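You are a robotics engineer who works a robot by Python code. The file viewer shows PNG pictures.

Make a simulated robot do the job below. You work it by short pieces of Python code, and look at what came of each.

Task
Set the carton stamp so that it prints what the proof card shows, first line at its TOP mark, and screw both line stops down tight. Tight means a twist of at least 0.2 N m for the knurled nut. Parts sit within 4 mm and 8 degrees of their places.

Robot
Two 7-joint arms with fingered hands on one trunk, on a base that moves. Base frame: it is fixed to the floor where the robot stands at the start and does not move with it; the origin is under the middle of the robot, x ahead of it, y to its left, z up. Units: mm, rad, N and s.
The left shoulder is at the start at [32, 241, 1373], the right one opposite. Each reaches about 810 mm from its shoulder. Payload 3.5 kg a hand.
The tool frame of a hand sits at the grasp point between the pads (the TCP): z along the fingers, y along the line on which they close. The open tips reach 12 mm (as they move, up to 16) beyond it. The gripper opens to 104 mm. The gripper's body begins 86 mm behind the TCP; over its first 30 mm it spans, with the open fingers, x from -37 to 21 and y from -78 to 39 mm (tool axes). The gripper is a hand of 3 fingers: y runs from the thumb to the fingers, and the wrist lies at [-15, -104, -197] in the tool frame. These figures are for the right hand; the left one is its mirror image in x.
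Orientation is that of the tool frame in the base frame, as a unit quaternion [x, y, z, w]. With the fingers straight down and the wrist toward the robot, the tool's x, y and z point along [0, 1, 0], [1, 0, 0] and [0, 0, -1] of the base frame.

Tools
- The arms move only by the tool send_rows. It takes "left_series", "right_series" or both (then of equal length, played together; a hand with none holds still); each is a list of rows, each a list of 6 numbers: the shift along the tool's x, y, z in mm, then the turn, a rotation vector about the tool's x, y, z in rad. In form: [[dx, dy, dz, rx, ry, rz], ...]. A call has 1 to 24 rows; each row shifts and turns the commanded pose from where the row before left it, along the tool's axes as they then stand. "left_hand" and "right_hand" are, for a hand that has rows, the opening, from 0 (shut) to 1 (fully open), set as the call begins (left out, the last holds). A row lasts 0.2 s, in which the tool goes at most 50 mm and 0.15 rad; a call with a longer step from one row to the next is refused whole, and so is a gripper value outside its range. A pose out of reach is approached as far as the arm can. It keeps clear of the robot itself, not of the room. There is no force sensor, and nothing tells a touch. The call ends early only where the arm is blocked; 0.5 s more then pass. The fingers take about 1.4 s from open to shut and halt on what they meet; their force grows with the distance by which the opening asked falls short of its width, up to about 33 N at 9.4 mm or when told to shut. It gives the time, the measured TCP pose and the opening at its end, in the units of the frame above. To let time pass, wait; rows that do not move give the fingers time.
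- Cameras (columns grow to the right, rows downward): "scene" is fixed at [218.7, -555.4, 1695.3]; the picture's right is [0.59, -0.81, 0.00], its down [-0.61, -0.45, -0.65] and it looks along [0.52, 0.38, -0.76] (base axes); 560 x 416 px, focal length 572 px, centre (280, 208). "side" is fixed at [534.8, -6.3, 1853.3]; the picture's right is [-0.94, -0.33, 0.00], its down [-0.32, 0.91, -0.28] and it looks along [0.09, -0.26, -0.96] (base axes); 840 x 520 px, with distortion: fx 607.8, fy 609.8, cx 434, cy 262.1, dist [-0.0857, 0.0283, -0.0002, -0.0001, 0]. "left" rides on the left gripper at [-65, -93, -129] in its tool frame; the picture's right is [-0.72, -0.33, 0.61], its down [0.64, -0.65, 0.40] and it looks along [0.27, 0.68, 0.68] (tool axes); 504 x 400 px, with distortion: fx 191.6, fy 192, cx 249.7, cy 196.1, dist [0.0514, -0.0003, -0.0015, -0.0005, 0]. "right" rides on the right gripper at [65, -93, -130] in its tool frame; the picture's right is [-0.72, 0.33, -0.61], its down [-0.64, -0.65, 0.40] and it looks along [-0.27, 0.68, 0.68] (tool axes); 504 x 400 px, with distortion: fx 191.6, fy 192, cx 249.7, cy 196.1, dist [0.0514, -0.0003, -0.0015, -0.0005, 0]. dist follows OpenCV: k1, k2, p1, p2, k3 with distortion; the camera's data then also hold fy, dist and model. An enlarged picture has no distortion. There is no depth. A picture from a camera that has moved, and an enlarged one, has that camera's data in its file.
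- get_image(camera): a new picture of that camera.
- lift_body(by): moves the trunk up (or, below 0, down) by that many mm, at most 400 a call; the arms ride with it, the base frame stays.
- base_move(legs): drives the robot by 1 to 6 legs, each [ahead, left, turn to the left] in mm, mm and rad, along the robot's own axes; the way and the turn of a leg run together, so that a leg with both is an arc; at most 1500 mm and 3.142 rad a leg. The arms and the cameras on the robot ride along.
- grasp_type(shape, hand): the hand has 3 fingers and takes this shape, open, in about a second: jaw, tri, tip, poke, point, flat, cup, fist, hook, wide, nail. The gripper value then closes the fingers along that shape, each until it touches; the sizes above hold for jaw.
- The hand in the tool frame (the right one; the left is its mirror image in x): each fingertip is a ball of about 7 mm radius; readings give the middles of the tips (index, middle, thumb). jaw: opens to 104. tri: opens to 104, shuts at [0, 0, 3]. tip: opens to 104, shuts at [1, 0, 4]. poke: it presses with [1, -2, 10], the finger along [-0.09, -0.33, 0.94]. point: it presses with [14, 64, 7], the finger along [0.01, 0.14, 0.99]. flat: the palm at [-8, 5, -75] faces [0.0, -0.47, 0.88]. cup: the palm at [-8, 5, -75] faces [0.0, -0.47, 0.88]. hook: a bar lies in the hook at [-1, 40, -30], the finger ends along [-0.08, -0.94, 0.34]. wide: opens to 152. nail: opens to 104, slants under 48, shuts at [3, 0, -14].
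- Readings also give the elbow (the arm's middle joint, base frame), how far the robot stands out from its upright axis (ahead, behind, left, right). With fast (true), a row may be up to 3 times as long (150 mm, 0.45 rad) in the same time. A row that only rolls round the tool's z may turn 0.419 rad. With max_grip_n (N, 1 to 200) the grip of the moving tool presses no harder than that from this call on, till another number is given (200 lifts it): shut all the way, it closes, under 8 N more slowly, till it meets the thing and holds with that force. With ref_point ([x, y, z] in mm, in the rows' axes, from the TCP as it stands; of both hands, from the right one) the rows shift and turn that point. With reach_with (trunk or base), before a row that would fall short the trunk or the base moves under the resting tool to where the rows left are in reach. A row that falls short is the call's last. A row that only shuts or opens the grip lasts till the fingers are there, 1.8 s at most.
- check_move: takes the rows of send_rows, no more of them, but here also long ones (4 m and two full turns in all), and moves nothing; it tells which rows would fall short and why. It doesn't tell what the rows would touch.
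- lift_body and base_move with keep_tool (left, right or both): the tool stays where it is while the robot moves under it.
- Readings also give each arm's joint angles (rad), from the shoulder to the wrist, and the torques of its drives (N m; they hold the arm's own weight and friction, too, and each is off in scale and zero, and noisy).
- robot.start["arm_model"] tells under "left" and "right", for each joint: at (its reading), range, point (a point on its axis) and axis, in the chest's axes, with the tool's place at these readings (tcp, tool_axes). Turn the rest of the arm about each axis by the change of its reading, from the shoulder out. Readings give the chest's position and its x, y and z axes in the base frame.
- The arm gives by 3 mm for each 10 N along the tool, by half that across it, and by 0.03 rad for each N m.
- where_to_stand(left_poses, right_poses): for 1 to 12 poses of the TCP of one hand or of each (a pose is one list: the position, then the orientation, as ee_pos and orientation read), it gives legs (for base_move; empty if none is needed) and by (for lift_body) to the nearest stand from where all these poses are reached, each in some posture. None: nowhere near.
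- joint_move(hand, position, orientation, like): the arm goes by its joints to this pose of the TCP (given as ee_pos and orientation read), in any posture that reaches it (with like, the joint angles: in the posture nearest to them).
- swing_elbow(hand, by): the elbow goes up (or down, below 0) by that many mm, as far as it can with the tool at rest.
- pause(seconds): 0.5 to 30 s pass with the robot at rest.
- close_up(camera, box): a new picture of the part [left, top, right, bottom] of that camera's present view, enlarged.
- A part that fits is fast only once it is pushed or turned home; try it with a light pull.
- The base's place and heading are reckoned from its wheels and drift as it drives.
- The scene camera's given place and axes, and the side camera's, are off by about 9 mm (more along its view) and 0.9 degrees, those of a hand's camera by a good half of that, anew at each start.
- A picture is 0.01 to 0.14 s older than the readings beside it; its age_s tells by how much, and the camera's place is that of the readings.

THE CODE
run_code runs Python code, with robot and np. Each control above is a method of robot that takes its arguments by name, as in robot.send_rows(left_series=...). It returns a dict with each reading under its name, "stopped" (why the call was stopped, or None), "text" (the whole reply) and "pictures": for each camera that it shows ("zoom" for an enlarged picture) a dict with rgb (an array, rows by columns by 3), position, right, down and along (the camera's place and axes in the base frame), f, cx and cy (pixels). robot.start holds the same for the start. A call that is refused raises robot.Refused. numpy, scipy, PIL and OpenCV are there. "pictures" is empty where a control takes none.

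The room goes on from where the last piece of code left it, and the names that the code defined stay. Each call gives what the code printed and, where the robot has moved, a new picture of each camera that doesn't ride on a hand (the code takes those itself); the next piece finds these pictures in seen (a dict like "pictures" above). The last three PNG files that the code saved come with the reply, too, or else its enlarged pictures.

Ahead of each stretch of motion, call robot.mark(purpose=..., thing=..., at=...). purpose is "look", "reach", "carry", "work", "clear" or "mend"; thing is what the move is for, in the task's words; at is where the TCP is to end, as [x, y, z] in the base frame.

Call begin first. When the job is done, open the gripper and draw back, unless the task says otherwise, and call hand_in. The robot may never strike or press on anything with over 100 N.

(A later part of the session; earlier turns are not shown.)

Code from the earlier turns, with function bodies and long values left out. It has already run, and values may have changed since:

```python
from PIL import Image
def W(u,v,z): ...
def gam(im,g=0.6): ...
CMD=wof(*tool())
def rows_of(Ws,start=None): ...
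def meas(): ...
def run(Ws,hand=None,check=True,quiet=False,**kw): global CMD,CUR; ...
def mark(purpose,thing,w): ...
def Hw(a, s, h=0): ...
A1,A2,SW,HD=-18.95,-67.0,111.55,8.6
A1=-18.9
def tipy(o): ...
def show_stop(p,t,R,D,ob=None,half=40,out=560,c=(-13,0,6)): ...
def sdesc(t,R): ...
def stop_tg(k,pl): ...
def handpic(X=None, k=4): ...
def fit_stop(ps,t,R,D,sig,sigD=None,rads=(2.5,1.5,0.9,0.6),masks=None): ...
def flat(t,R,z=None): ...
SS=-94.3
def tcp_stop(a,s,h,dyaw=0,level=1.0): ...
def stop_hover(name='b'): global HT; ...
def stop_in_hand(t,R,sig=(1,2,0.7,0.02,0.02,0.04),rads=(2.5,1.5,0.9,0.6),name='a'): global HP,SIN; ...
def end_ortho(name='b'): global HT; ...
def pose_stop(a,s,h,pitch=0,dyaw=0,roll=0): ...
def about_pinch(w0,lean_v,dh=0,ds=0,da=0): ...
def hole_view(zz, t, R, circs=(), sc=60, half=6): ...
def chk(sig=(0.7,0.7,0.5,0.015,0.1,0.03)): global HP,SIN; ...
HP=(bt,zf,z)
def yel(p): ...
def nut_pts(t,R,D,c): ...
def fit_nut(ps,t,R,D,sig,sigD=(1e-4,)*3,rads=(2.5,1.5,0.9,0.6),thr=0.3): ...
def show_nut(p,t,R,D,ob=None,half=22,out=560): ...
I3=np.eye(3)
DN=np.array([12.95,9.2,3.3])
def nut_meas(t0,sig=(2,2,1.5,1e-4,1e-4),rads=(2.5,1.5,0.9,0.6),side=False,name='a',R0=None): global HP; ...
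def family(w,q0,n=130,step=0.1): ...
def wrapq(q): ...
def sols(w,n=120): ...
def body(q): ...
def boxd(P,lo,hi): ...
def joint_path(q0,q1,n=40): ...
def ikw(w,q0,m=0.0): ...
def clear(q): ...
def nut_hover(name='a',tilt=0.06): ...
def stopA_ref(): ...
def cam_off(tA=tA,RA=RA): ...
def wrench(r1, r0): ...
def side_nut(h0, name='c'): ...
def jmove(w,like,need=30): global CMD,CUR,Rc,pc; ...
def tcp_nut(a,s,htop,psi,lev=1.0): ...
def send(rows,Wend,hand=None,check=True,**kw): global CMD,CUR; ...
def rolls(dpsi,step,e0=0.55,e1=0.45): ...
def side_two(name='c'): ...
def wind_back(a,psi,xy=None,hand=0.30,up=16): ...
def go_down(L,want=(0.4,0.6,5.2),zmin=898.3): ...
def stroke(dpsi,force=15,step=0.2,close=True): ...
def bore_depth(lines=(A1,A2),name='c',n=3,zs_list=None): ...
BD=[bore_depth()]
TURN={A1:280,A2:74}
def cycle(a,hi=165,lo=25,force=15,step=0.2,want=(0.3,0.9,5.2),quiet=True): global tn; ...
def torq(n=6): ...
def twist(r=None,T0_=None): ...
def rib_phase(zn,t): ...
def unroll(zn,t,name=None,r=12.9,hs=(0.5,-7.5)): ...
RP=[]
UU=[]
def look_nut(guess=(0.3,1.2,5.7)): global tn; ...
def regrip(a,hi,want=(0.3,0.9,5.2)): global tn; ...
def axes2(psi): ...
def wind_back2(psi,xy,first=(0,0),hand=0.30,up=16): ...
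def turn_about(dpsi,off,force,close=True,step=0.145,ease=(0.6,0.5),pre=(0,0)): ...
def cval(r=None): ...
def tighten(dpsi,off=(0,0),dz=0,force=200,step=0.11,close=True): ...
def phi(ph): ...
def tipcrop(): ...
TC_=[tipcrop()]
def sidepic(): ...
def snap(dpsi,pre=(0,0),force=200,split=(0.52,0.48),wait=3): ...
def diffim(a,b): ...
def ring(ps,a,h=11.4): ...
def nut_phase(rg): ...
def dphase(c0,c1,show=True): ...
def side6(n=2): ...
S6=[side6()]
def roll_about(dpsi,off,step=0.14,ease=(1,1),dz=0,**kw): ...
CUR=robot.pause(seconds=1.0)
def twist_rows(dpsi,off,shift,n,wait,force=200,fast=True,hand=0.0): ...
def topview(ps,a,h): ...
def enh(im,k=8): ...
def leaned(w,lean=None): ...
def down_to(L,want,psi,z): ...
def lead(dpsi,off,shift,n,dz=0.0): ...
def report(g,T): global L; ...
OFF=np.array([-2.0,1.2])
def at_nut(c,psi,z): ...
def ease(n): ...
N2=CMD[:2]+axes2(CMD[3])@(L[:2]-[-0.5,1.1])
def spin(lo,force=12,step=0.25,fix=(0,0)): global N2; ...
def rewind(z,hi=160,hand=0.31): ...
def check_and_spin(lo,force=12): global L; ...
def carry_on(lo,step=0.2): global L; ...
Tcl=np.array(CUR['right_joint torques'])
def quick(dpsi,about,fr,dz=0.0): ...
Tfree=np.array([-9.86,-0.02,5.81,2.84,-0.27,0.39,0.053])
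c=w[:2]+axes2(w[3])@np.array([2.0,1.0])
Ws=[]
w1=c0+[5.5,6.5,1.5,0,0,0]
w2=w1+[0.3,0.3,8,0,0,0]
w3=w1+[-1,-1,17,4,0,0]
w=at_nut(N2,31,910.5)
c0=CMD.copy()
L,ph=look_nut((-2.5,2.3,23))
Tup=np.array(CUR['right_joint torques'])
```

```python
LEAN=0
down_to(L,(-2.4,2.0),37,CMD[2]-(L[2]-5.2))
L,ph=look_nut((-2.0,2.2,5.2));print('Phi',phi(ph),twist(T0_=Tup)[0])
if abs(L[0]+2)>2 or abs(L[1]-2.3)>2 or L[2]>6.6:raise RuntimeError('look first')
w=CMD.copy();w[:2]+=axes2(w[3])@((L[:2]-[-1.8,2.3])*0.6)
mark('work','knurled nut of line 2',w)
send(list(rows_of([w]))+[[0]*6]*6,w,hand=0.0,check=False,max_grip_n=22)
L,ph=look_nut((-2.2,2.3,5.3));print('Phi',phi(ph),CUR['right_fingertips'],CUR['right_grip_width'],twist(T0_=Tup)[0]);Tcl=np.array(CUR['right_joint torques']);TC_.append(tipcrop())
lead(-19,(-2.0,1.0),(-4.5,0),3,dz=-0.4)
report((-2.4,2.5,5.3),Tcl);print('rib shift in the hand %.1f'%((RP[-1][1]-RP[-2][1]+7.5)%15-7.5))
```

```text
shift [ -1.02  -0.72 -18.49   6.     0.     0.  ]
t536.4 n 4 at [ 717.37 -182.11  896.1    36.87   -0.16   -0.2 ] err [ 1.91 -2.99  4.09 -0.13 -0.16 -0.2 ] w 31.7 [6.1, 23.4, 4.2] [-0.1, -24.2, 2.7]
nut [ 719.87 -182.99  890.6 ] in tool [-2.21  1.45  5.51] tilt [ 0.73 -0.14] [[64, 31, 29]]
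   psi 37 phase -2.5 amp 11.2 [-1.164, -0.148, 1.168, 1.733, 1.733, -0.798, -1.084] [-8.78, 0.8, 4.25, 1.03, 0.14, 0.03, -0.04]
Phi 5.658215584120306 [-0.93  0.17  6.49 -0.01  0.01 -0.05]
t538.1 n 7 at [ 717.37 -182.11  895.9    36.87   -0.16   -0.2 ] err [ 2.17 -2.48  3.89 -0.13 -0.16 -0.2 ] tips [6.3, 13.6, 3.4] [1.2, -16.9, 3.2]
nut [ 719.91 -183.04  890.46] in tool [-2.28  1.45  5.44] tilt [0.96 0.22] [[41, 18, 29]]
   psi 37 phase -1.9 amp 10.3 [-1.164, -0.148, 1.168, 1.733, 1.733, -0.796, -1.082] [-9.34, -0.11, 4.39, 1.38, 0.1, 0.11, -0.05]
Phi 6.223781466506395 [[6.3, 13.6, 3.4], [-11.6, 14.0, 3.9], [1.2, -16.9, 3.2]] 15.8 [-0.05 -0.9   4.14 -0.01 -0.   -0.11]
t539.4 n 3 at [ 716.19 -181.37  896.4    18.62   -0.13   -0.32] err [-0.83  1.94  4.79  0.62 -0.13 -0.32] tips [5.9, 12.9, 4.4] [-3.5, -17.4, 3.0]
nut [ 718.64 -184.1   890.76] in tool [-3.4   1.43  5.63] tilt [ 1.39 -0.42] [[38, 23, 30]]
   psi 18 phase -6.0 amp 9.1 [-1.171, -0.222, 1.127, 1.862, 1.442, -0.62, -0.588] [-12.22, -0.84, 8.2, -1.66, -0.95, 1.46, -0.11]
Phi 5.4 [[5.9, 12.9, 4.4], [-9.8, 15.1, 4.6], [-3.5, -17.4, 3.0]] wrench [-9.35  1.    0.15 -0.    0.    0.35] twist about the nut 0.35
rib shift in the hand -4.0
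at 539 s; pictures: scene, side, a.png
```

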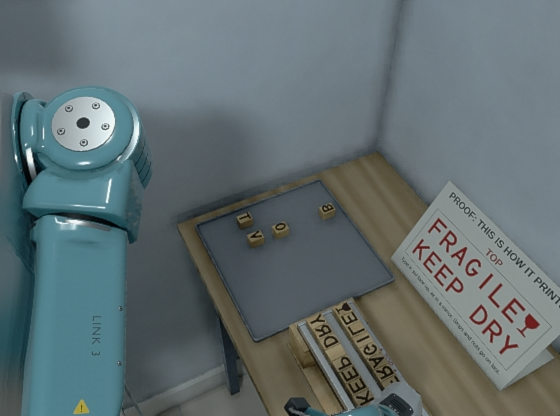

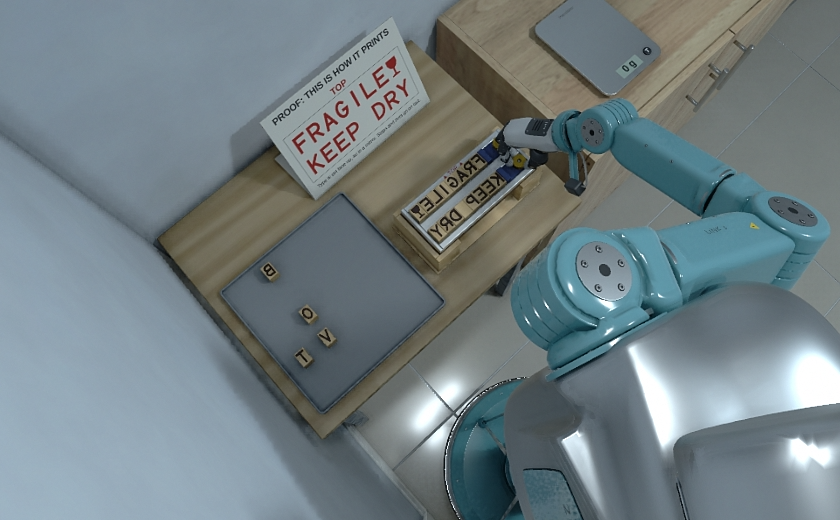

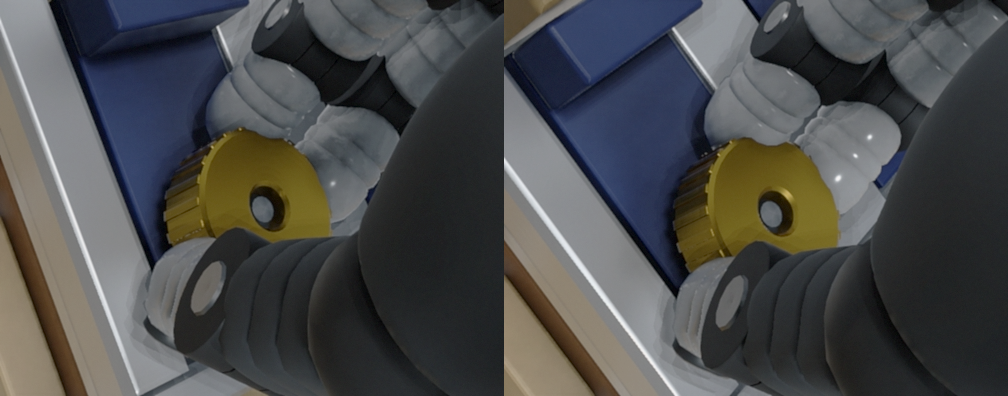

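```python
quick(-21,(2.5,1.0),(0.55,1.0))
report((-3.5,2.0,5.5),Tfree);print('rib shift in the hand %.1f'%((RP[-1][1]-RP[-2][1]+7.5)%15-7.5))
Th=np.array(CUR['right_joint torques']);qh=np.array(CUR['right_joint angles']);Lh=L.copy();yawh=meas()[3]
```

```text
t540.4 n 2 at [ 719.66 -175.94  896.8    -2.04   -0.01   -0.67] err [ 3.59  7.13  5.19  0.96 -0.01 -0.67] tips [6.3, 9.5, 3.0] [2.6, -15.0, 3.0]
nut [ 720.76 -182.04  891.19] in tool [-6.13  1.32  5.53] tilt [ 1.48 -0.04] [[34, 12, 21]]
   psi -3 phase 6.8 amp 5.3 [-1.11, -0.291, 1.131, 2.0, 0.887, -0.63, 0.138] [-15.07, -3.35, 8.97, -3.05, -2.27, -0.37, -0.4]
Phi 8.9 [[6.3, 9.5, 3.0], [-11.5, 16.4, 4.3], [2.6, -15.0, 3.0]] wrench [-13.54  -0.93   2.63  -0.     0.01   0.11] twist about the nut 0.10
rib shift in the hand -2.2
at 540 s; pictures: scene, side, a.png
```

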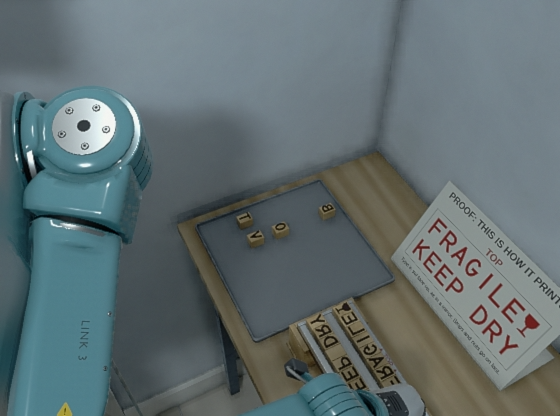

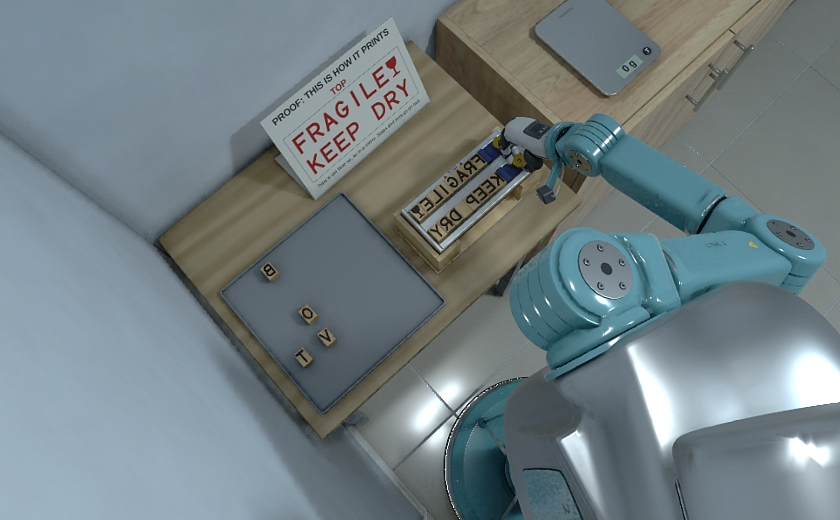

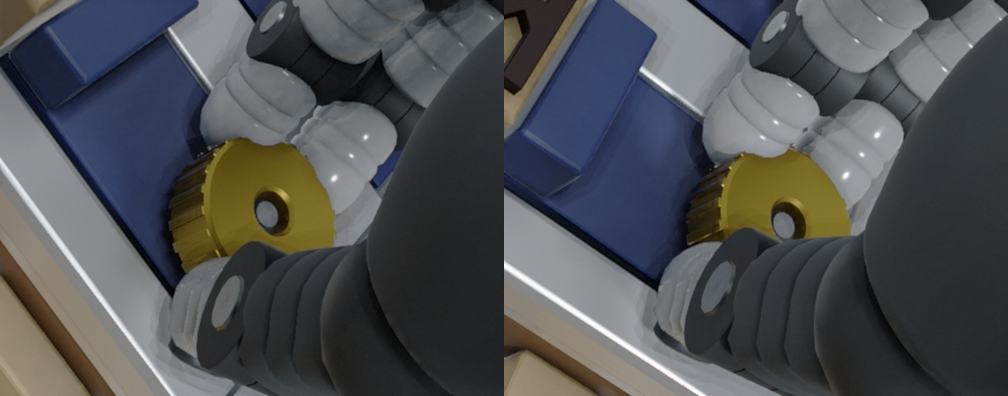

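```python
w0=CMD.copy();w0[:2]+=axes2(w0[3])@[5.4,0.0];w0[2]+=1.6
c=w0[:2]+axes2(w0[3])@OFF;Ws=[w0,w0+[0,0,1,0,0,0]]+[at_nut(c,w0[3]+(37-w0[3])*f,w0[2]+1-1.4*(f==1)) for f in ease(4)]
mark('mend','knurled nut of line 2',Ws[-1])
send(rows_of(Ws),Ws[-1],hand=0.31,fast=True)
L,ph=look_nut((-2.0,2.2,6));print('Phi',phi(ph),CUR['right_fingertips'],twist(T0_=Tup)[0]);Tref=np.array(CUR['right_joint torques'])
TC_.append(tipcrop());Image.fromarray(gam(np.concatenate(TC_[-2:],1),0.7)).save('a.png');print(bore_depth(lines=(A2,),name=None))
```

```text
t542.1 n 6 at [ 716.96 -181.98  897.4    37.03   -0.11    0.03] err [ 1.68 -3.13  4.59  0.03 -0.11  0.03] tips [6.1, 23.4, 3.5] [0.1, -23.2, 3.2]
nut [ 719.84 -183.34  891.18] in tool [-2.81  1.48  6.23] tilt [1.01 0.1 ] [[61, 30, 29]]
   psi 37 phase 0.8 amp 10.7 [-1.152, -0.155, 1.183, 1.738, 1.716, -0.81, -1.079] [-10.7, 1.24, 5.32, 1.99, 0.43, 0.22, 0.1]
Phi 8.798470143008302 [[6.1, 23.4, 3.5], [-11.0, 26.0, 3.7], [0.1, -23.2, 3.2]] [ 0.14 -1.42 -1.13  0.    0.    0.01]
line -67.0 stud edge 1.21 rims -3.60 3.30  -> height index 2.61 [[51, 4, 30]]
[2.61]
at 542 s; pictures: scene, side, a.png
```

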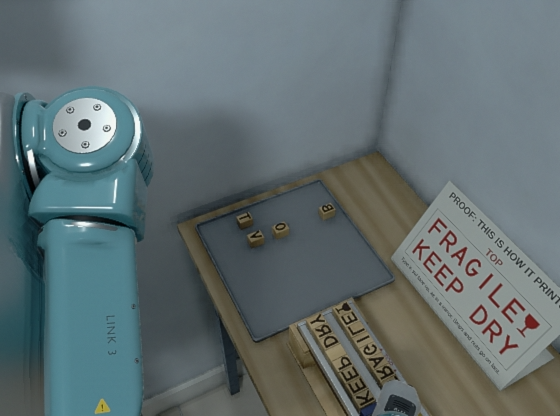

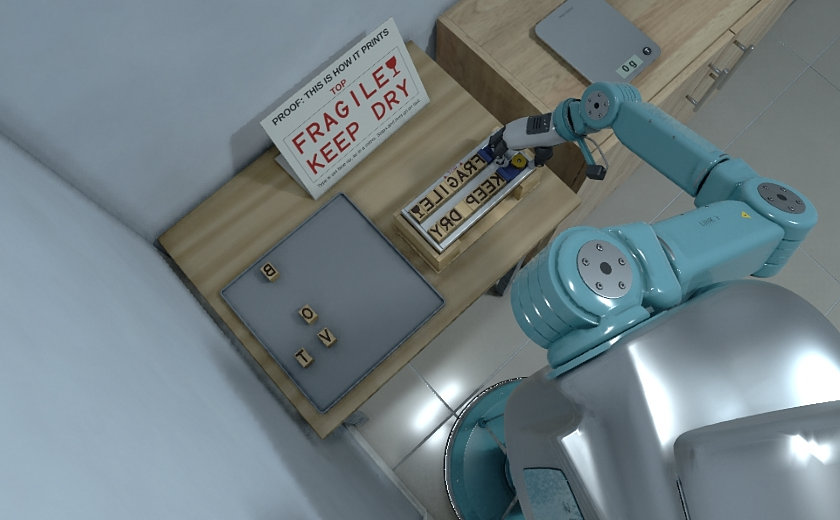

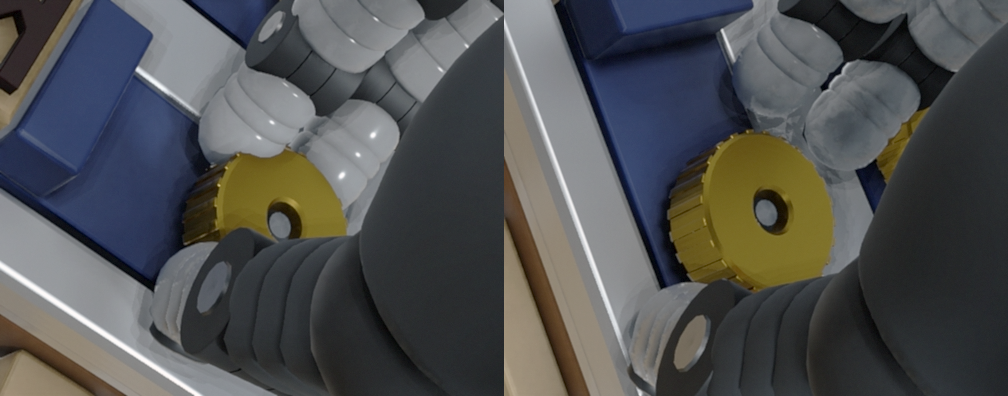

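```python
w=CMD.copy();w[:2]+=axes2(w[3])@[-0.9,-0.5];w[2]-=0.6
mark('work','knurled nut of line 2',w)
send(list(rows_of([w]))+[[0]*6]*6,w,hand=0.0,check=False,max_grip_n=28)
L,ph=look_nut((-2.2,2.0,5.5));print('Phi',phi(ph),CUR['right_fingertips'],CUR['right_grip_width'],twist(T0_=Tref)[0]);Tcl=np.array(CUR['right_joint torques']);TC_.append(tipcrop())
if CUR['right_fingertips'][2][0]>3:raise RuntimeError('thumb')
lead(-10,(-2.0,1.0),(-4.0,0),2,dz=-0.2)
Tb=(Tref+Tcl+Tup)/3
report((-2.4,2.0,5.5),Tb);print('rib shift in the hand %.1f'%((RP[-1][1]-RP[-2][1]+7.5)%15-7.5))
```

```text
t543.6 n 7 at [ 716.51 -181.77  895.8    37.03    0.11   -0.03] err [ 1.09 -1.89  3.59  0.03  0.11 -0.03] tips [6.9, 14.0, 2.9] [1.0, -14.2, 1.0]
nut [ 721.53 -182.53  890.63] in tool [-3.64  3.55  5.16] tilt [0.95 0.16] [[38, 15, 29]]
   psi 37 phase 0.7 amp 4.0 [-1.152, -0.152, 1.182, 1.731, 1.719, -0.819, -1.08] [-10.57, 1.53, 6.85, 1.79, 0.29, 1.16, 0.0]
Phi 8.716541633290753 [[6.9, 14.0, 2.9], [-10.6, 16.5, 3.8], [1.0, -14.2, 1.0]] 21.3 [-3.48  2.09  0.81 -0.   -0.    0.02]
t544.4 n 2 at [ 716.68 -181.45  895.7    27.78    0.26   -0.32] err [-0.76  1.66  3.69  0.78  0.26 -0.32] tips [8.1, 14.3, 1.5] [-1.4, -14.3, 0.4]
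nut [ 721.89 -182.82  890.32] in tool [-3.67  3.97  5.35] tilt [1.33 0.05] [[40, 17, 30]]
   psi 27 phase 5.2 amp 4.7 [-1.161, -0.188, 1.157, 1.791, 1.614, -0.716, -0.866] [-12.0, 2.13, 9.37, 0.57, -0.49, 2.78, -0.13]
Phi 7.5 [[8.1, 14.3, 1.5], [-10.6, 16.5, 3.8], [-1.4, -14.3, 0.4]] wrench [-8.86  3.48  0.41  0.   -0.01  0.13] twist about the nut 0.11
rib shift in the hand 4.5
at 544 s; pictures: scene, side, a.png
```

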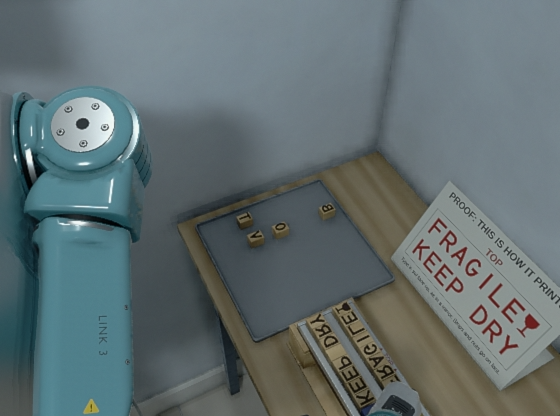

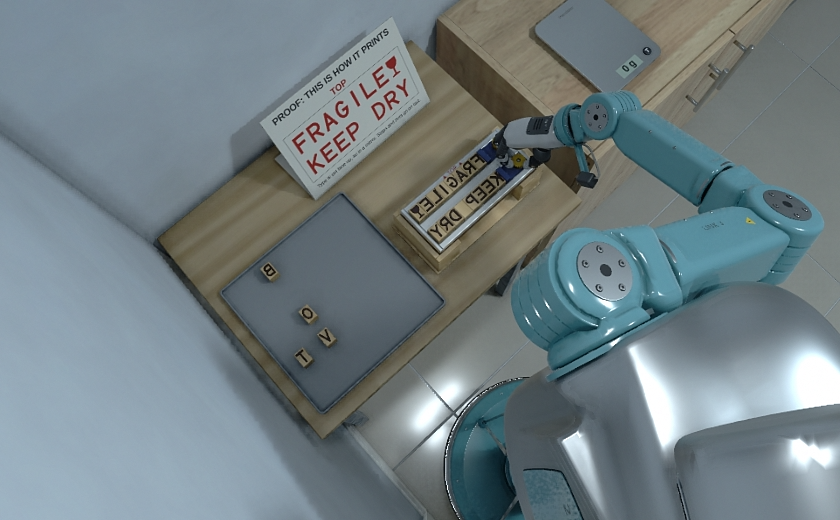

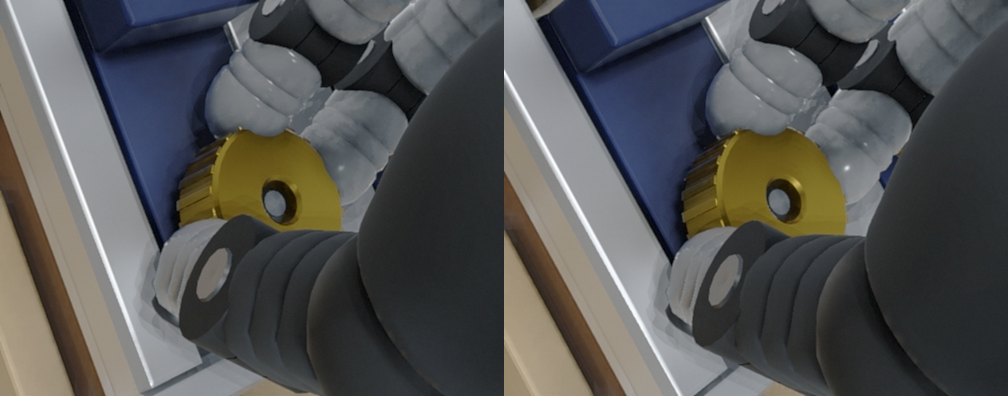

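```python
lead(-12,(2.0,1.0),(0,0),2,dz=-0.4)
Tb2=np.array([-10.2,0.7,5.85,2.3,0.25,0.35,0.06])
report((-3.6,3.5,5.3),Tb2);print('rib shift in the hand %.1f'%((RP[-1][1]-RP[-2][1]+7.5)%15-7.5))
```

```text
t545.2 n 2 at [ 716.38 -179.8   896.3    15.84   -0.08   -0.47] err [-0.6   3.26  4.69  0.84 -0.08 -0.47] tips [6.7, 13.9, 3.1] [-2.9, -15.5, 1.8]
nut [ 721.17 -182.95  890.79] in tool [-4.38  3.73  5.49] tilt [ 1.36 -0.36] [[34, 20, 30]]
   psi 15 phase -5.7 amp 9.4 [-1.166, -0.234, 1.126, 1.88, 1.379, -0.611, -0.503] [-11.74, 0.37, 8.57, -0.92, -0.86, 2.02, -0.05]
Phi 8.4 [[6.7, 13.9, 3.1], [-10.6, 16.5, 3.8], [-2.9, -15.5, 1.8]] wrench [-9.57  4.3   4.93 -0.01  0.    0.3 ] twist about the nut 0.30
rib shift in the hand 4.0
at 545 s; pictures: scene, side, a.png
```

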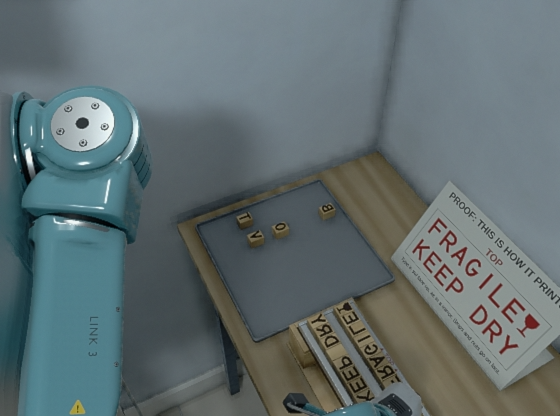

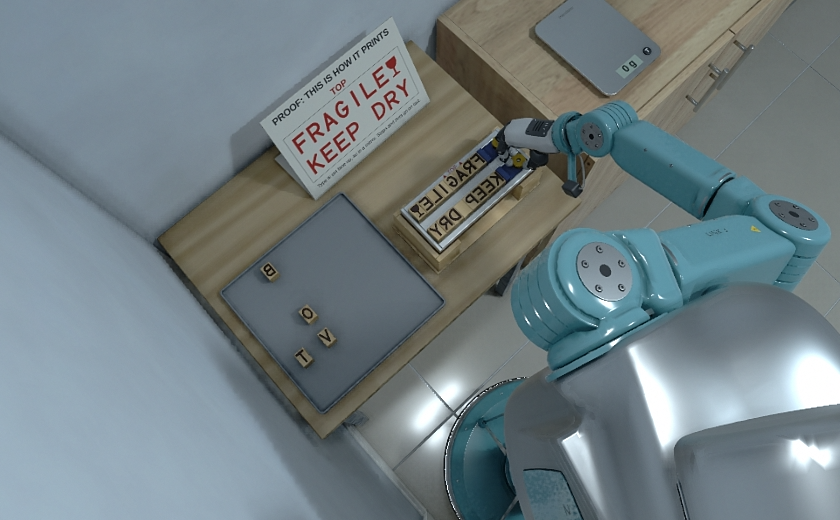

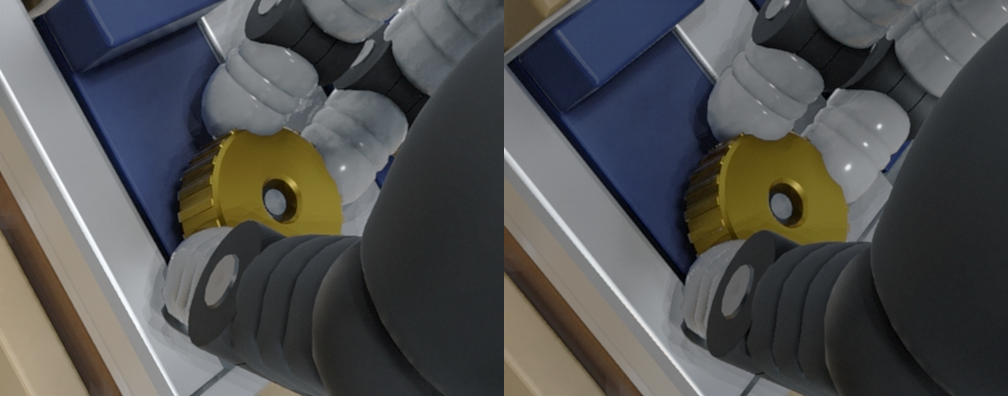

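```python
Th=np.array(CUR['right_joint torques']);qh=np.array(CUR['right_joint angles']);Lh=L.copy();yawh=meas()[3]
w=CMD.copy();w[:2]+=axes2(w[3])@[4.2,0.0];w[2]+=2.0
mark('clear','knurled nut of line 2',w)
send(list(rows_of([w]))+[[0]*6],w,hand=0.30,check=False)
f=-twist(T0_=Th)[0];print('load before release',f,'twist about the nut %.2f'%(f[5]-(Lh[0]*f[1]-(Lh[1]-1.1)*f[0])/1000),'yaw sprang',meas()[3]-yawh)
print(Th,CUR['right_joint torques'],np.array(CUR['right_joint angles'])-qh)
L,ph=look_nut((-2,2.5,6.5));print('Phi',phi(ph),CUR['right_fingertips'])
TC_.append(tipcrop());Image.fromarray(gam(np.concatenate(TC_[-2:],1),0.7)).save('a.png')
```

```text
t546.1 n 2 at [ 716.46 -181.68  896.5    15.2    -0.06    0.15] err [ 0.57 -2.67  2.89  0.2  -0.06  0.15] tips [8.2, 18.8, 2.9] [-4.5, -18.6, 1.7]
load before release [-10.05   3.3    4.78  -0.01   0.01   0.3 ] twist about the nut 0.29 yaw sprang -0.6446753184243939
[-11.74   0.37   8.57  -0.92  -0.86   2.02  -0.05] [-9.73, 1.07, 5.64, 2.78, 0.19, 0.56, 0.09] [-0.   -0.    0.    0.02 -0.04  0.    0.05]
nut [ 720.91 -183.27  889.6 ] in tool [-2.68  3.87  6.91] tilt [1.03 0.28] [[65, 28, 30]]
   psi 15 phase -5.9 amp 10.8 [-1.169, -0.237, 1.127, 1.897, 1.337, -0.611, -0.457] [-9.73, 1.07, 5.64, 2.78, 0.19, 0.56, 0.09]
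Phi 8.854380067982671 [[8.2, 18.8, 2.9], [-10.8, 19.8, 2.7], [-4.5, -18.6, 1.7]]
at 546 s; pictures: scene, side, a.png
```

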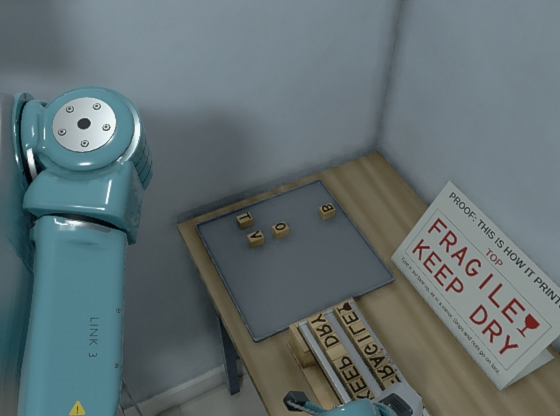

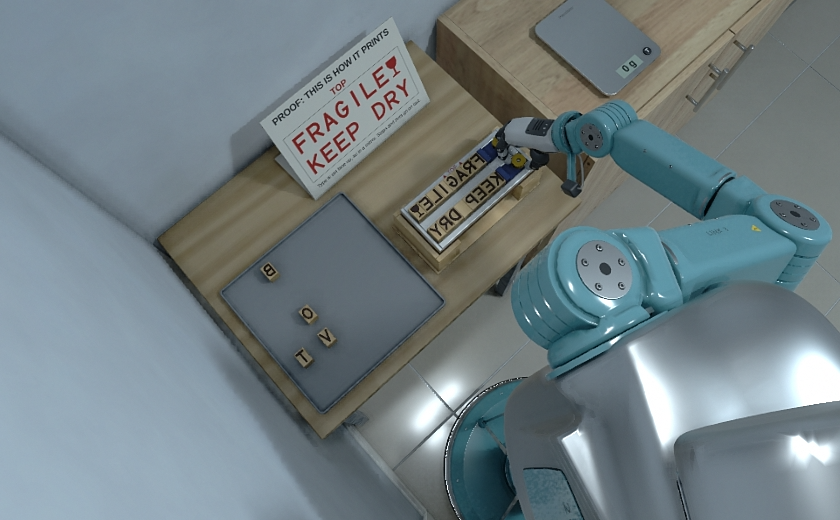

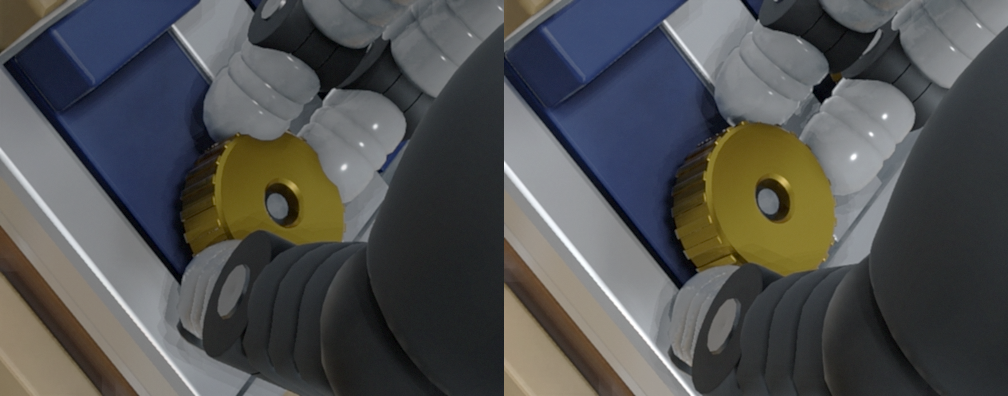

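```python
c2=CMD[:2]+axes2(CMD[3])@(L[:2]-[0.3,1.1]);c1=c2+(Hw(A1,SS,0)-Hw(A2,SS,0))[:2];z0=CMD[2]
Ws=[CMD+[0,0,7,0,0,0],CMD+[0,0,16,1,0,0]]+[at_nut(c2+(c1-c2)*f,16+21*f,z0+15.5+3*np.sin(np.pi*f)) for f in ease(4)]
mark('reach','knurled nut of line 1',[c1[0],c1[1],z0-1.5])
run(Ws,hand=0.33)
L,ph=look_nut((-2.5,2.3,22.4));print('Phi',phi(ph),CUR['right_fingertips']);Tup=np.array(CUR['right_joint torques'])
down_to(L,(-2.2,2.2),37,CMD[2]-(L[2]-5.3))
L,ph=look_nut((-2.0,2.2,5.3));print('Phi',phi(ph),twist(T0_=Tup)[0]);Tref=np.array(CUR['right_joint torques'])
TC_.append(tipcrop());Image.fromarray(gam(TC_[-1],0.7)).save('a.png')
```

```text
t547.8 n 6 at [ 766.58 -182.48  911.9    37.11    0.02    0.11] err [ 1.31 -2.94  2.79  0.11  0.02  0.11] w 34.8 [5.5, 24.0, 4.2] [-0.1, -25.0, 3.0]
nut [ 769.14 -181.55  889.76] in tool [-0.78  2.64 22.14] tilt [1.13 0.68] [[63, 32, 30]]
   psi 37 phase -6.3 amp 10.9 [-1.122, -0.017, 1.251, 1.66, 1.682, -0.871, -0.988] [-9.93, 1.99, 5.48, 2.67, 0.43, 0.33, 0.12]
Phi 1.6009042672335312 [[5.5, 24.0, 4.2], [-11.7, 23.6, 3.6], [-0.1, -25.0, 3.0]]
shift [ -0.51   1.36 -16.84   0.     0.     0.  ]
t549.0 n 4 at [ 765.93 -179.09  896.6    37.03    0.03    0.11] err [ 1.17 -0.91  4.33  0.03  0.03  0.11] w 34.9 [5.5, 24.0, 4.2] [-0.1, -25.0, 3.0]
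nut [ 768.59 -180.32  890.98] in tool [-2.58  1.4   5.63] tilt [ 0.86 -0.42] [[64, 30, 29]]
   psi 37 phase -6.6 amp 11.1 [-1.052, -0.026, 1.272, 1.627, 1.625, -0.897, -1.005] [-9.73, 2.09, 4.89, 2.14, 0.27, 0.19, 0.08]
Phi 1.350534553002234 [-0.45 -0.03  2.29 -0.    0.   -0.  ]
at 549 s; pictures: scene, side, a.png
```

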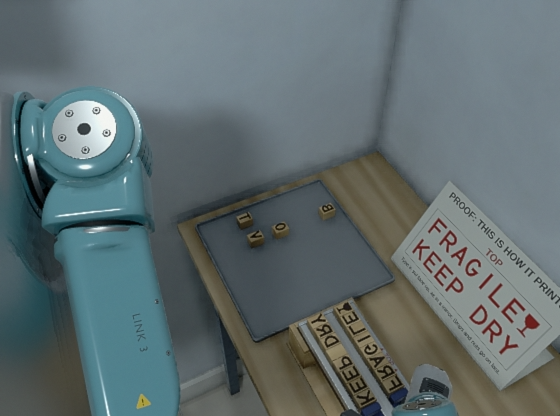

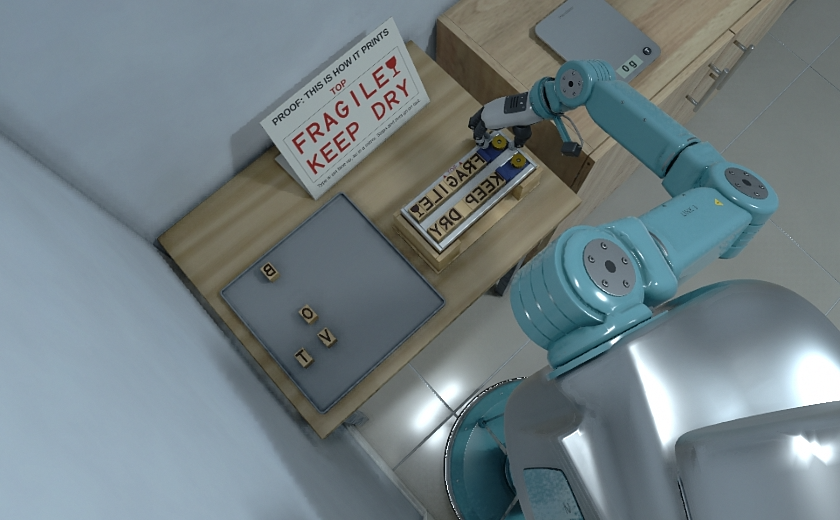

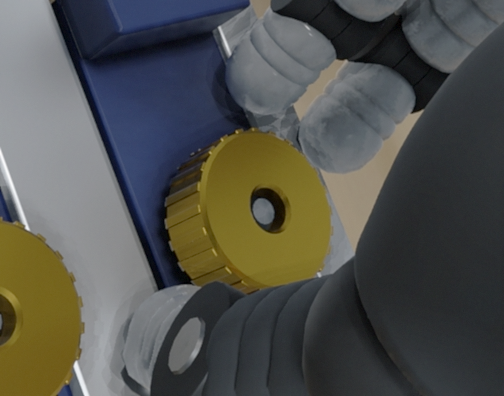

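```python
w=CMD.copy();w[:2]+=axes2(w[3])@[-0.6,-0.5]
mark('work','knurled nut of line 1',w)
send(list(rows_of([w]))+[[0]*6]*6,w,hand=0.0,check=False,max_grip_n=28)
L,ph=look_nut((-2.5,2.5,5.4));print('Phi',phi(ph),CUR['right_fingertips'],CUR['right_grip_width'],twist(T0_=Tref)[0]);Tcl=np.array(CUR['right_joint torques']);TC_.append(tipcrop())
if CUR['right_fingertips'][2][0]>3:raise RuntimeError('thumb')
w0=CMD.copy();c=w0[:2]+axes2(w0[3])@np.array([-2.0,1.0]);Ws=[]
for d,s in ((5,2.0),(10.5,4.0),(16.5,4.5),(22,4.5)):
    x=w0.copy();x[3]-=d;x[:2]=c+axes2(x[3])@np.array([2.0-s,-1.0]);x[2]-=0.4*d/22;Ws.append(x)
send(rows_of(Ws),Ws[-1])
report((-3.2,3,5.4),(Tref+Tup+Tcl)/3);print('rib shift in the hand %.1f'%((RP[-1][1]-RP[-2][1]+7.5)%15-7.5))
```

```text
t550.9 n 7 at [ 765.41 -180.26  895.2    37.11    0.14    0.09] err [ 0.7  -1.3   2.93  0.11  0.14  0.09] tips [8.4, 13.2, 3.1] [1.7, -14.9, 2.2]
nut [ 770.23 -181.53  889.77] in tool [-3.92  3.09  5.42] tilt [0.86 1.97] [[36, 13, 21]]
   psi 37 phase -6.7 amp 4.3 [-1.052, -0.03, 1.272, 1.627, 1.628, -0.899, -1.011] [-10.52, 2.36, 7.1, 2.05, 0.18, 1.13, -0.04]
Phi 1.2339467210913142 [[8.4, 13.2, 3.1], [-12.6, 14.8, 3.4], [1.7, -14.9, 2.2]] 15.6 [-3.58  0.84 -1.97 -0.01 -0.   -0.01]
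t552.1 n 4 at [ 763.37 -180.88  896.4    15.36    0.32   -0.14] err [-3.03  1.74  4.53  0.36  0.32 -0.14] tips [9.5, 11.3, 3.2] [-2.6, -14.1, 2.1]
nut [ 768.18 -184.17  891.02] in tool [-4.47  3.8   5.35] tilt [1.18 0.46] [[42, 21, 30]]
   psi 15 phase 1.4 amp 5.3 [-1.155, -0.073, 1.126, 1.792, 1.323, -0.611, -0.368] [-12.6, 0.98, 9.43, -1.58, -1.53, 2.19, -0.21]
Phi 1.0 [[9.5, 11.3, 3.2], [-12.1, 15.2, 3.2], [-2.6, -14.1, 2.1]] wrench [-11.75   4.45   3.53  -0.    -0.01   0.2 ] twist about the nut 0.18
rib shift in the hand -6.9
at 552 s; pictures: scene, side, a.png
```

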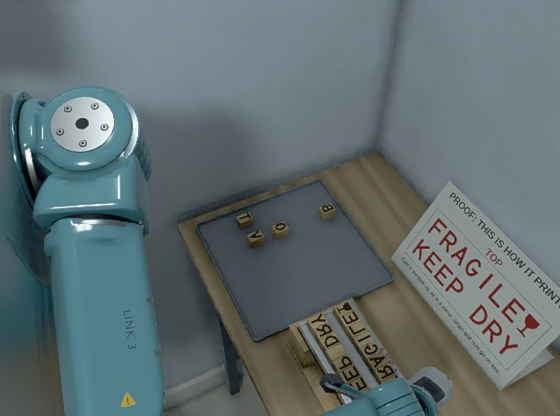

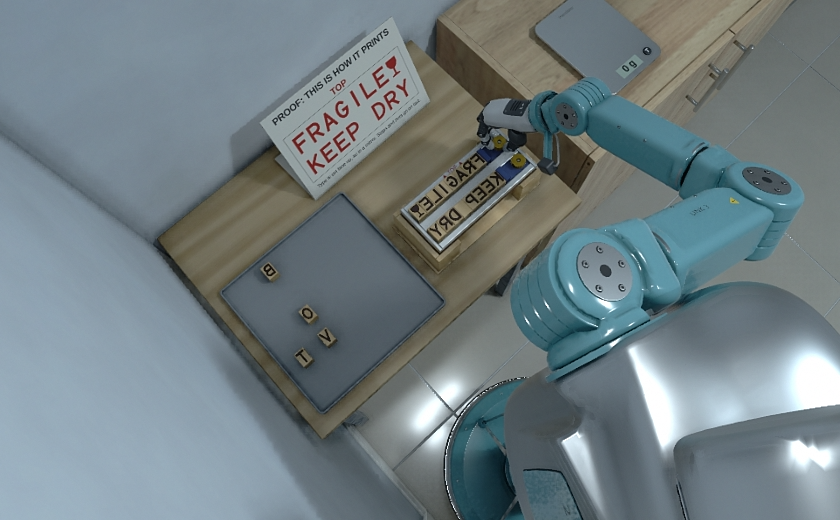

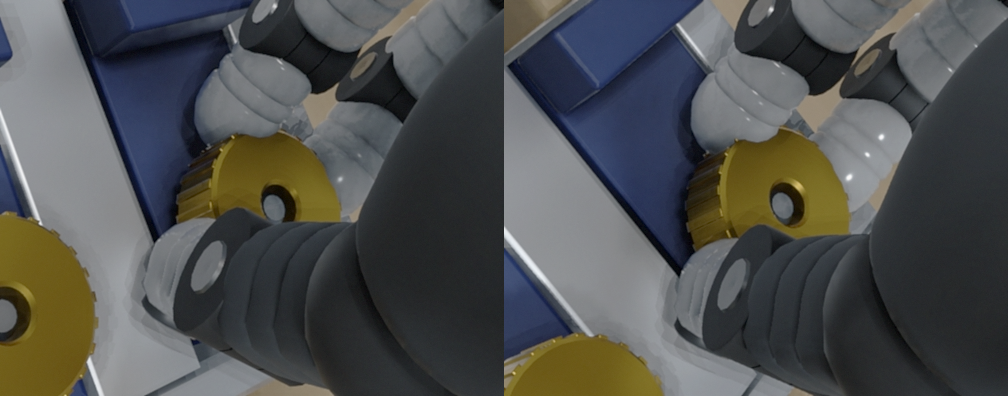

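```python
Tb1=np.array([-9.57,1.29,4.64,1.63,0.07,0.22,0.06]);print(twist(T0_=Tb1)[0])
lead(-12,(2.0,1.0),(0,0),2,dz=-0.2)
Tb1b=0.55*Tb1+0.45*np.array([-8.48,-0.04,4.37,1.48,-0.13,-0.09,0.07])
report((-4.4,3.6,5.3),Tb1b);print('rib shift in the hand %.1f'%((RP[-1][1]-RP[-2][1]+7.5)%15-7.5))
```

```text
[-11.74   4.82   0.2   -0.    -0.     0.14]
t553.0 n 2 at [ 765.99 -177.7   896.5     3.62    0.03   -0.41] err [ 0.04  4.79  4.83  0.62  0.03 -0.41] tips [9.9, 9.7, 2.0] [-5.0, -14.6, 2.0]
nut [ 770.15 -182.65  891.18] in tool [-5.24  3.84  5.28] tilt [ 1.18 -0.32] [[46, 25, 30]]
   psi 3 phase 5.3 amp 8.4 [-1.138, -0.108, 1.11, 1.874, 0.998, -0.6, 0.072] [-12.68, -0.12, 8.78, -2.11, -1.62, 0.99, -0.11]
Phi 1.7 [[9.9, 9.7, 2.0], [-10.1, 16.9, 4.4], [-5.0, -14.6, 2.0]] wrench [-10.76   4.81   0.1   -0.     0.     0.21] twist about the nut 0.21
rib shift in the hand 3.9
at 553 s; pictures: scene, side, a.png
```

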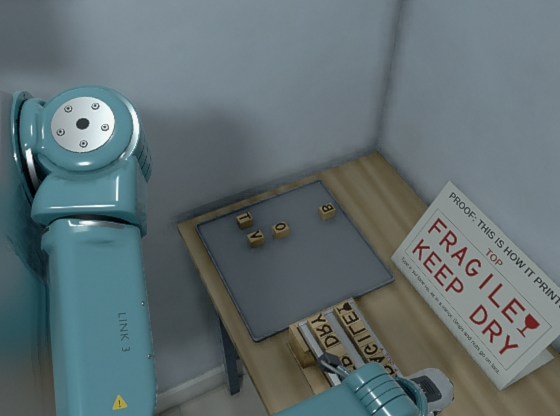

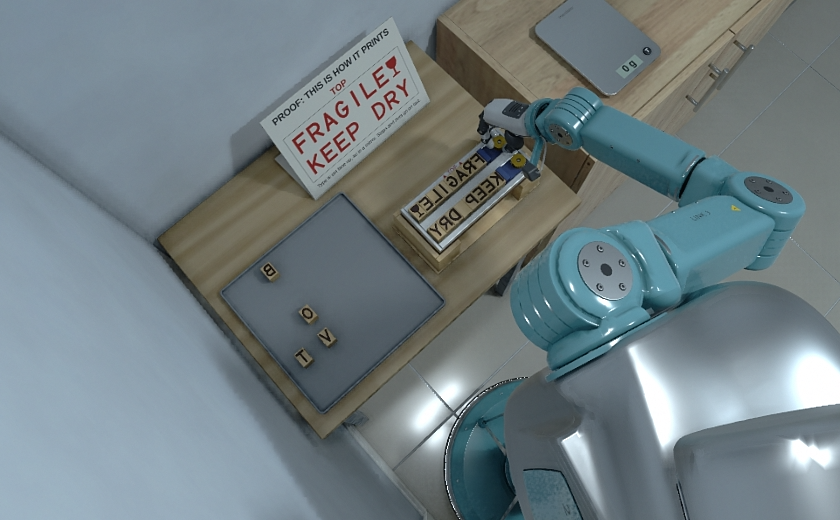

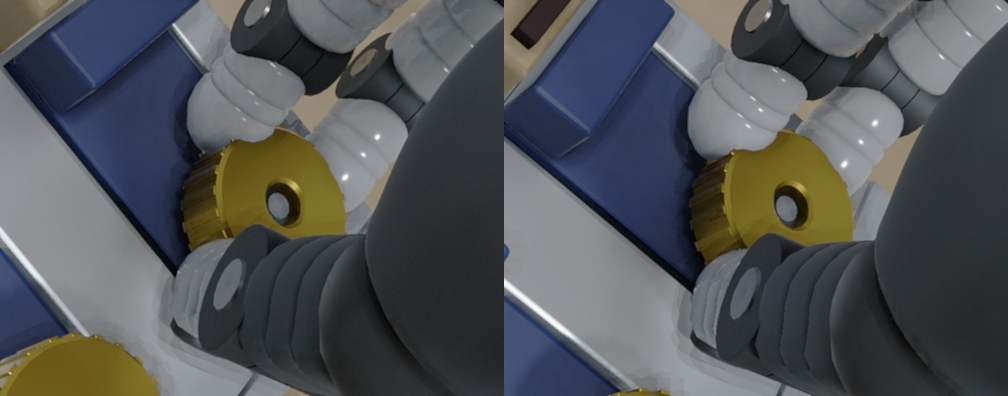

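```python
lead(-9,(2.0,1.0),(0,0),2,dz=-0.2)
Tb1c=0.22*Tb1+0.78*np.array([-8.48,-0.04,4.37,1.48,-0.13,-0.09,0.07])
report((-5.4,3.8,5.3),Tb1c);print('rib shift in the hand %.1f'%((RP[-1][1]-RP[-2][1]+7.5)%15-7.5))
```

```text
t553.9 n 2 at [ 771.07 -176.62  895.4    -5.43   -0.19   -0.7 ] err [ 5.42  5.71  3.93  0.57 -0.19 -0.7 ] tips [4.1, 5.5, 1.7] [10.9, 4.3, -4.7]
nut [ 774.47 -184.4   890.31] in tool [-7.49  4.11  5.01] tilt [-0.02  0.03] [[0, 6, 0]]
   psi -6 phase -4.9 amp 0.4 [-1.115, -0.11, 1.105, 1.922, 0.763, -0.651, 0.396] [-15.9, -5.63, 6.95, -3.77, -1.88, -2.15, -0.46]
Phi 0.6 [[4.1, 5.5, 1.7], [-9.9, 9.9, 1.8], [10.9, 4.3, -4.7]] wrench [-13.61  -8.32  -5.51  -0.    -0.     0.04] twist about the nut -0.06
rib shift in the hand 4.8
at 554 s; pictures: scene, side, a.png
```

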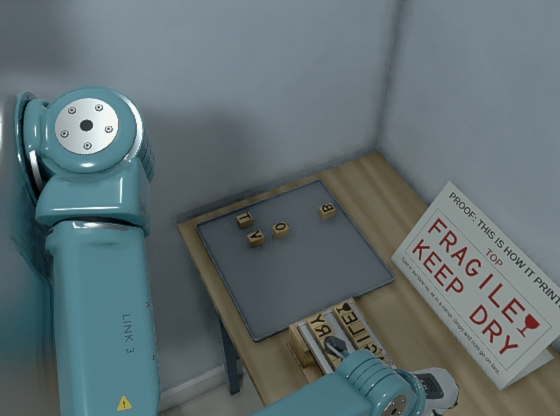

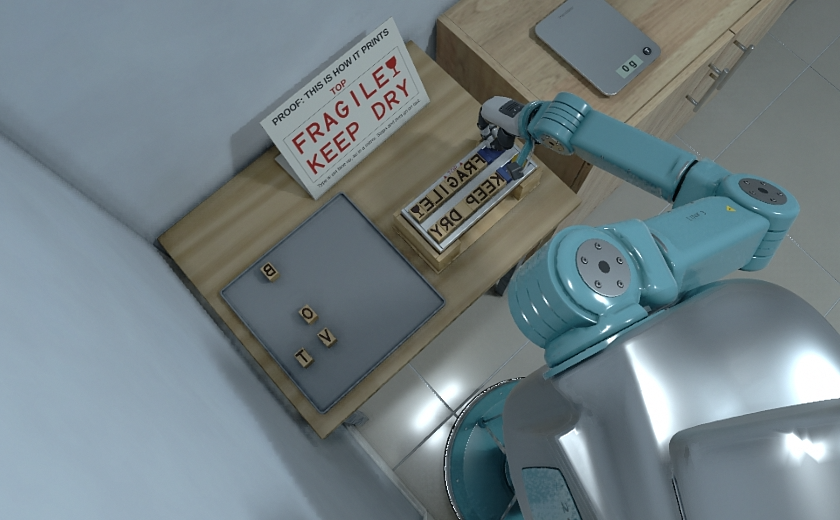

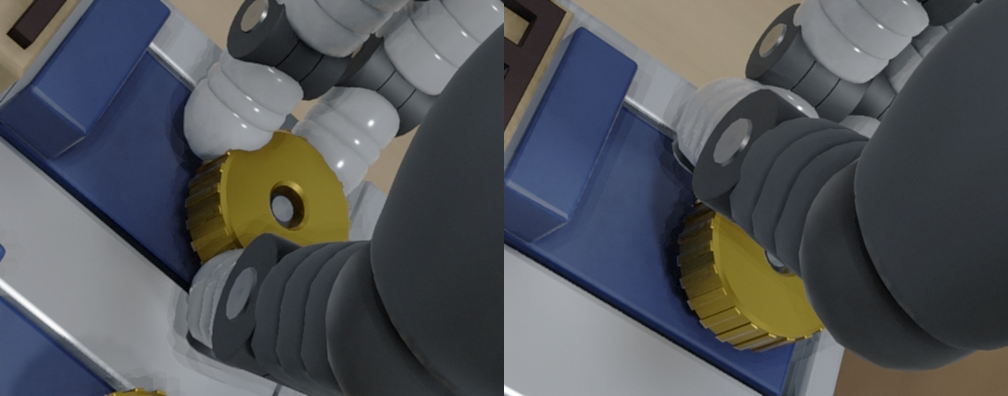

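```python
c0=CMD.copy();w1=c0+[5.2,7,1.5,0,0,0];w2=w1+[0.3,0.3,9,0,0,0];w3=w1+[0,0,24,1,0,0]
mark('clear','knurled nut of line 1',[750,-210,1005])
run([w1,w2,w3])
w=np.array([750,-210,1002,20,0,0.]);c0=CMD.copy();Ws=[]
for f in ease(6):
    x=c0+(w-c0)*f;x[:2]=c0[:2]+(w-c0)[:2]*f**1.6;Ws.append(x)
run(Ws,hand=1.0)
print(CUR['right_grip_width'])
S6.append(side6(3));BD.append(bore_depth())
def ribs_side(ps,a):
    t_,R_,_,obs,inf=fit_nut([ps[0]],W(*Hw(a-0.4,SS,11.4)),I3,DN+[0.2,-1,0],(2,2,0.001,1e-4,1e-4));return inf
tv=[topview(s,A1,11.4) for s in (S6[0],S6[2],S6[-1])]+[topview(S6[-1],A2,11.4)]
Image.fromarray(np.concatenate([gam(np.clip(t,0,255).astype(np.uint8),0.7) for t in tv],1)).save('a.png')
cs=[nut_phase(ring(s,A1)) for s in (S6[0],S6[2],S6[-1])];print('vs Phi 13.9:',dphase(cs[0],cs[2]),'vs Phi 15.0:',dphase(cs[1],cs[2]))
for a in (A1,A2):
    tn,Rn=nut_meas(W(*Hw(a,-93.5,10.5)),sig=(2,2,1,0.02,0.02),name=None);ph=rib_phase(HP[2],tn);print(a,'Phi',phi(ph[0]),ph[1])
Image.fromarray(gam(HP[2]['rgb'],0.7)).resize((1008,800),Image.BICUBIC).save('b.png')
```

```text
t555.0 n 3 at [ 772.03 -180.18  920.7    -4.91    0.16    0.03] err [ 1.19 -4.85  3.73  0.09  0.16  0.03] w 1.0 [5.3, 4.4, 3.4] [10.0, 3.9, -2.1]
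t556.7 n 6 at [ 751.71 -213.1  1005.6    20.32    0.04    0.11] err [ 1.71 -3.1   3.6   0.32  0.04  0.11] w 98.7 [5.3, 57.8, 3.1] [0.7, -59.3, 2.0]
98.7
line -18.9 stud edge 1.18 rims -3.55 3.20  -> height index 2.47 [[51, 9, 30]]
line -67.0 stud edge 1.13 rims -3.58 3.20  -> height index 2.53 [[46, 3, 30]]
  sectors [3.3 3.7 4.3 3.3 5.7 4.8 4.3 4.1 3.5 3.8 4.5 2.4 1.6] w [0.3 0.  0.  0.  0.  0.1 0.5 0.4 0.2 0.8 1.  0.2 0. ]
  sectors [ 3.5  2.9  3.8  0.6 -1.3  3.4  3.2  3.6  2.7  2.9  3.7  3.5  1.2] w [0.6 0.1 0.  0.  0.  0.1 0.5 0.9 0.2 0.8 1.  0.1 0. ]
vs Phi 13.9: 3.992100449849278 vs Phi 15.0: 3.342873423837968
nut [ 767.6  -182.38  889.82] in tool [ 23.46  25.72 115.71] tilt [ 1.13 -0.27] [[65, 19, 30]]
-18.9 Phi 3.1654512065704274 16.519882753960825
nut [ 719.05 -183.04  889.86] in tool [ 39.7  -20.04 115.71] tilt [ 0.95 -0.36] [[65, 3, 29]]
-67.0 Phi 8.922076266523927 20.671014734885386
at 557 s; pictures: scene, side, c.png, a.png, b.png
```

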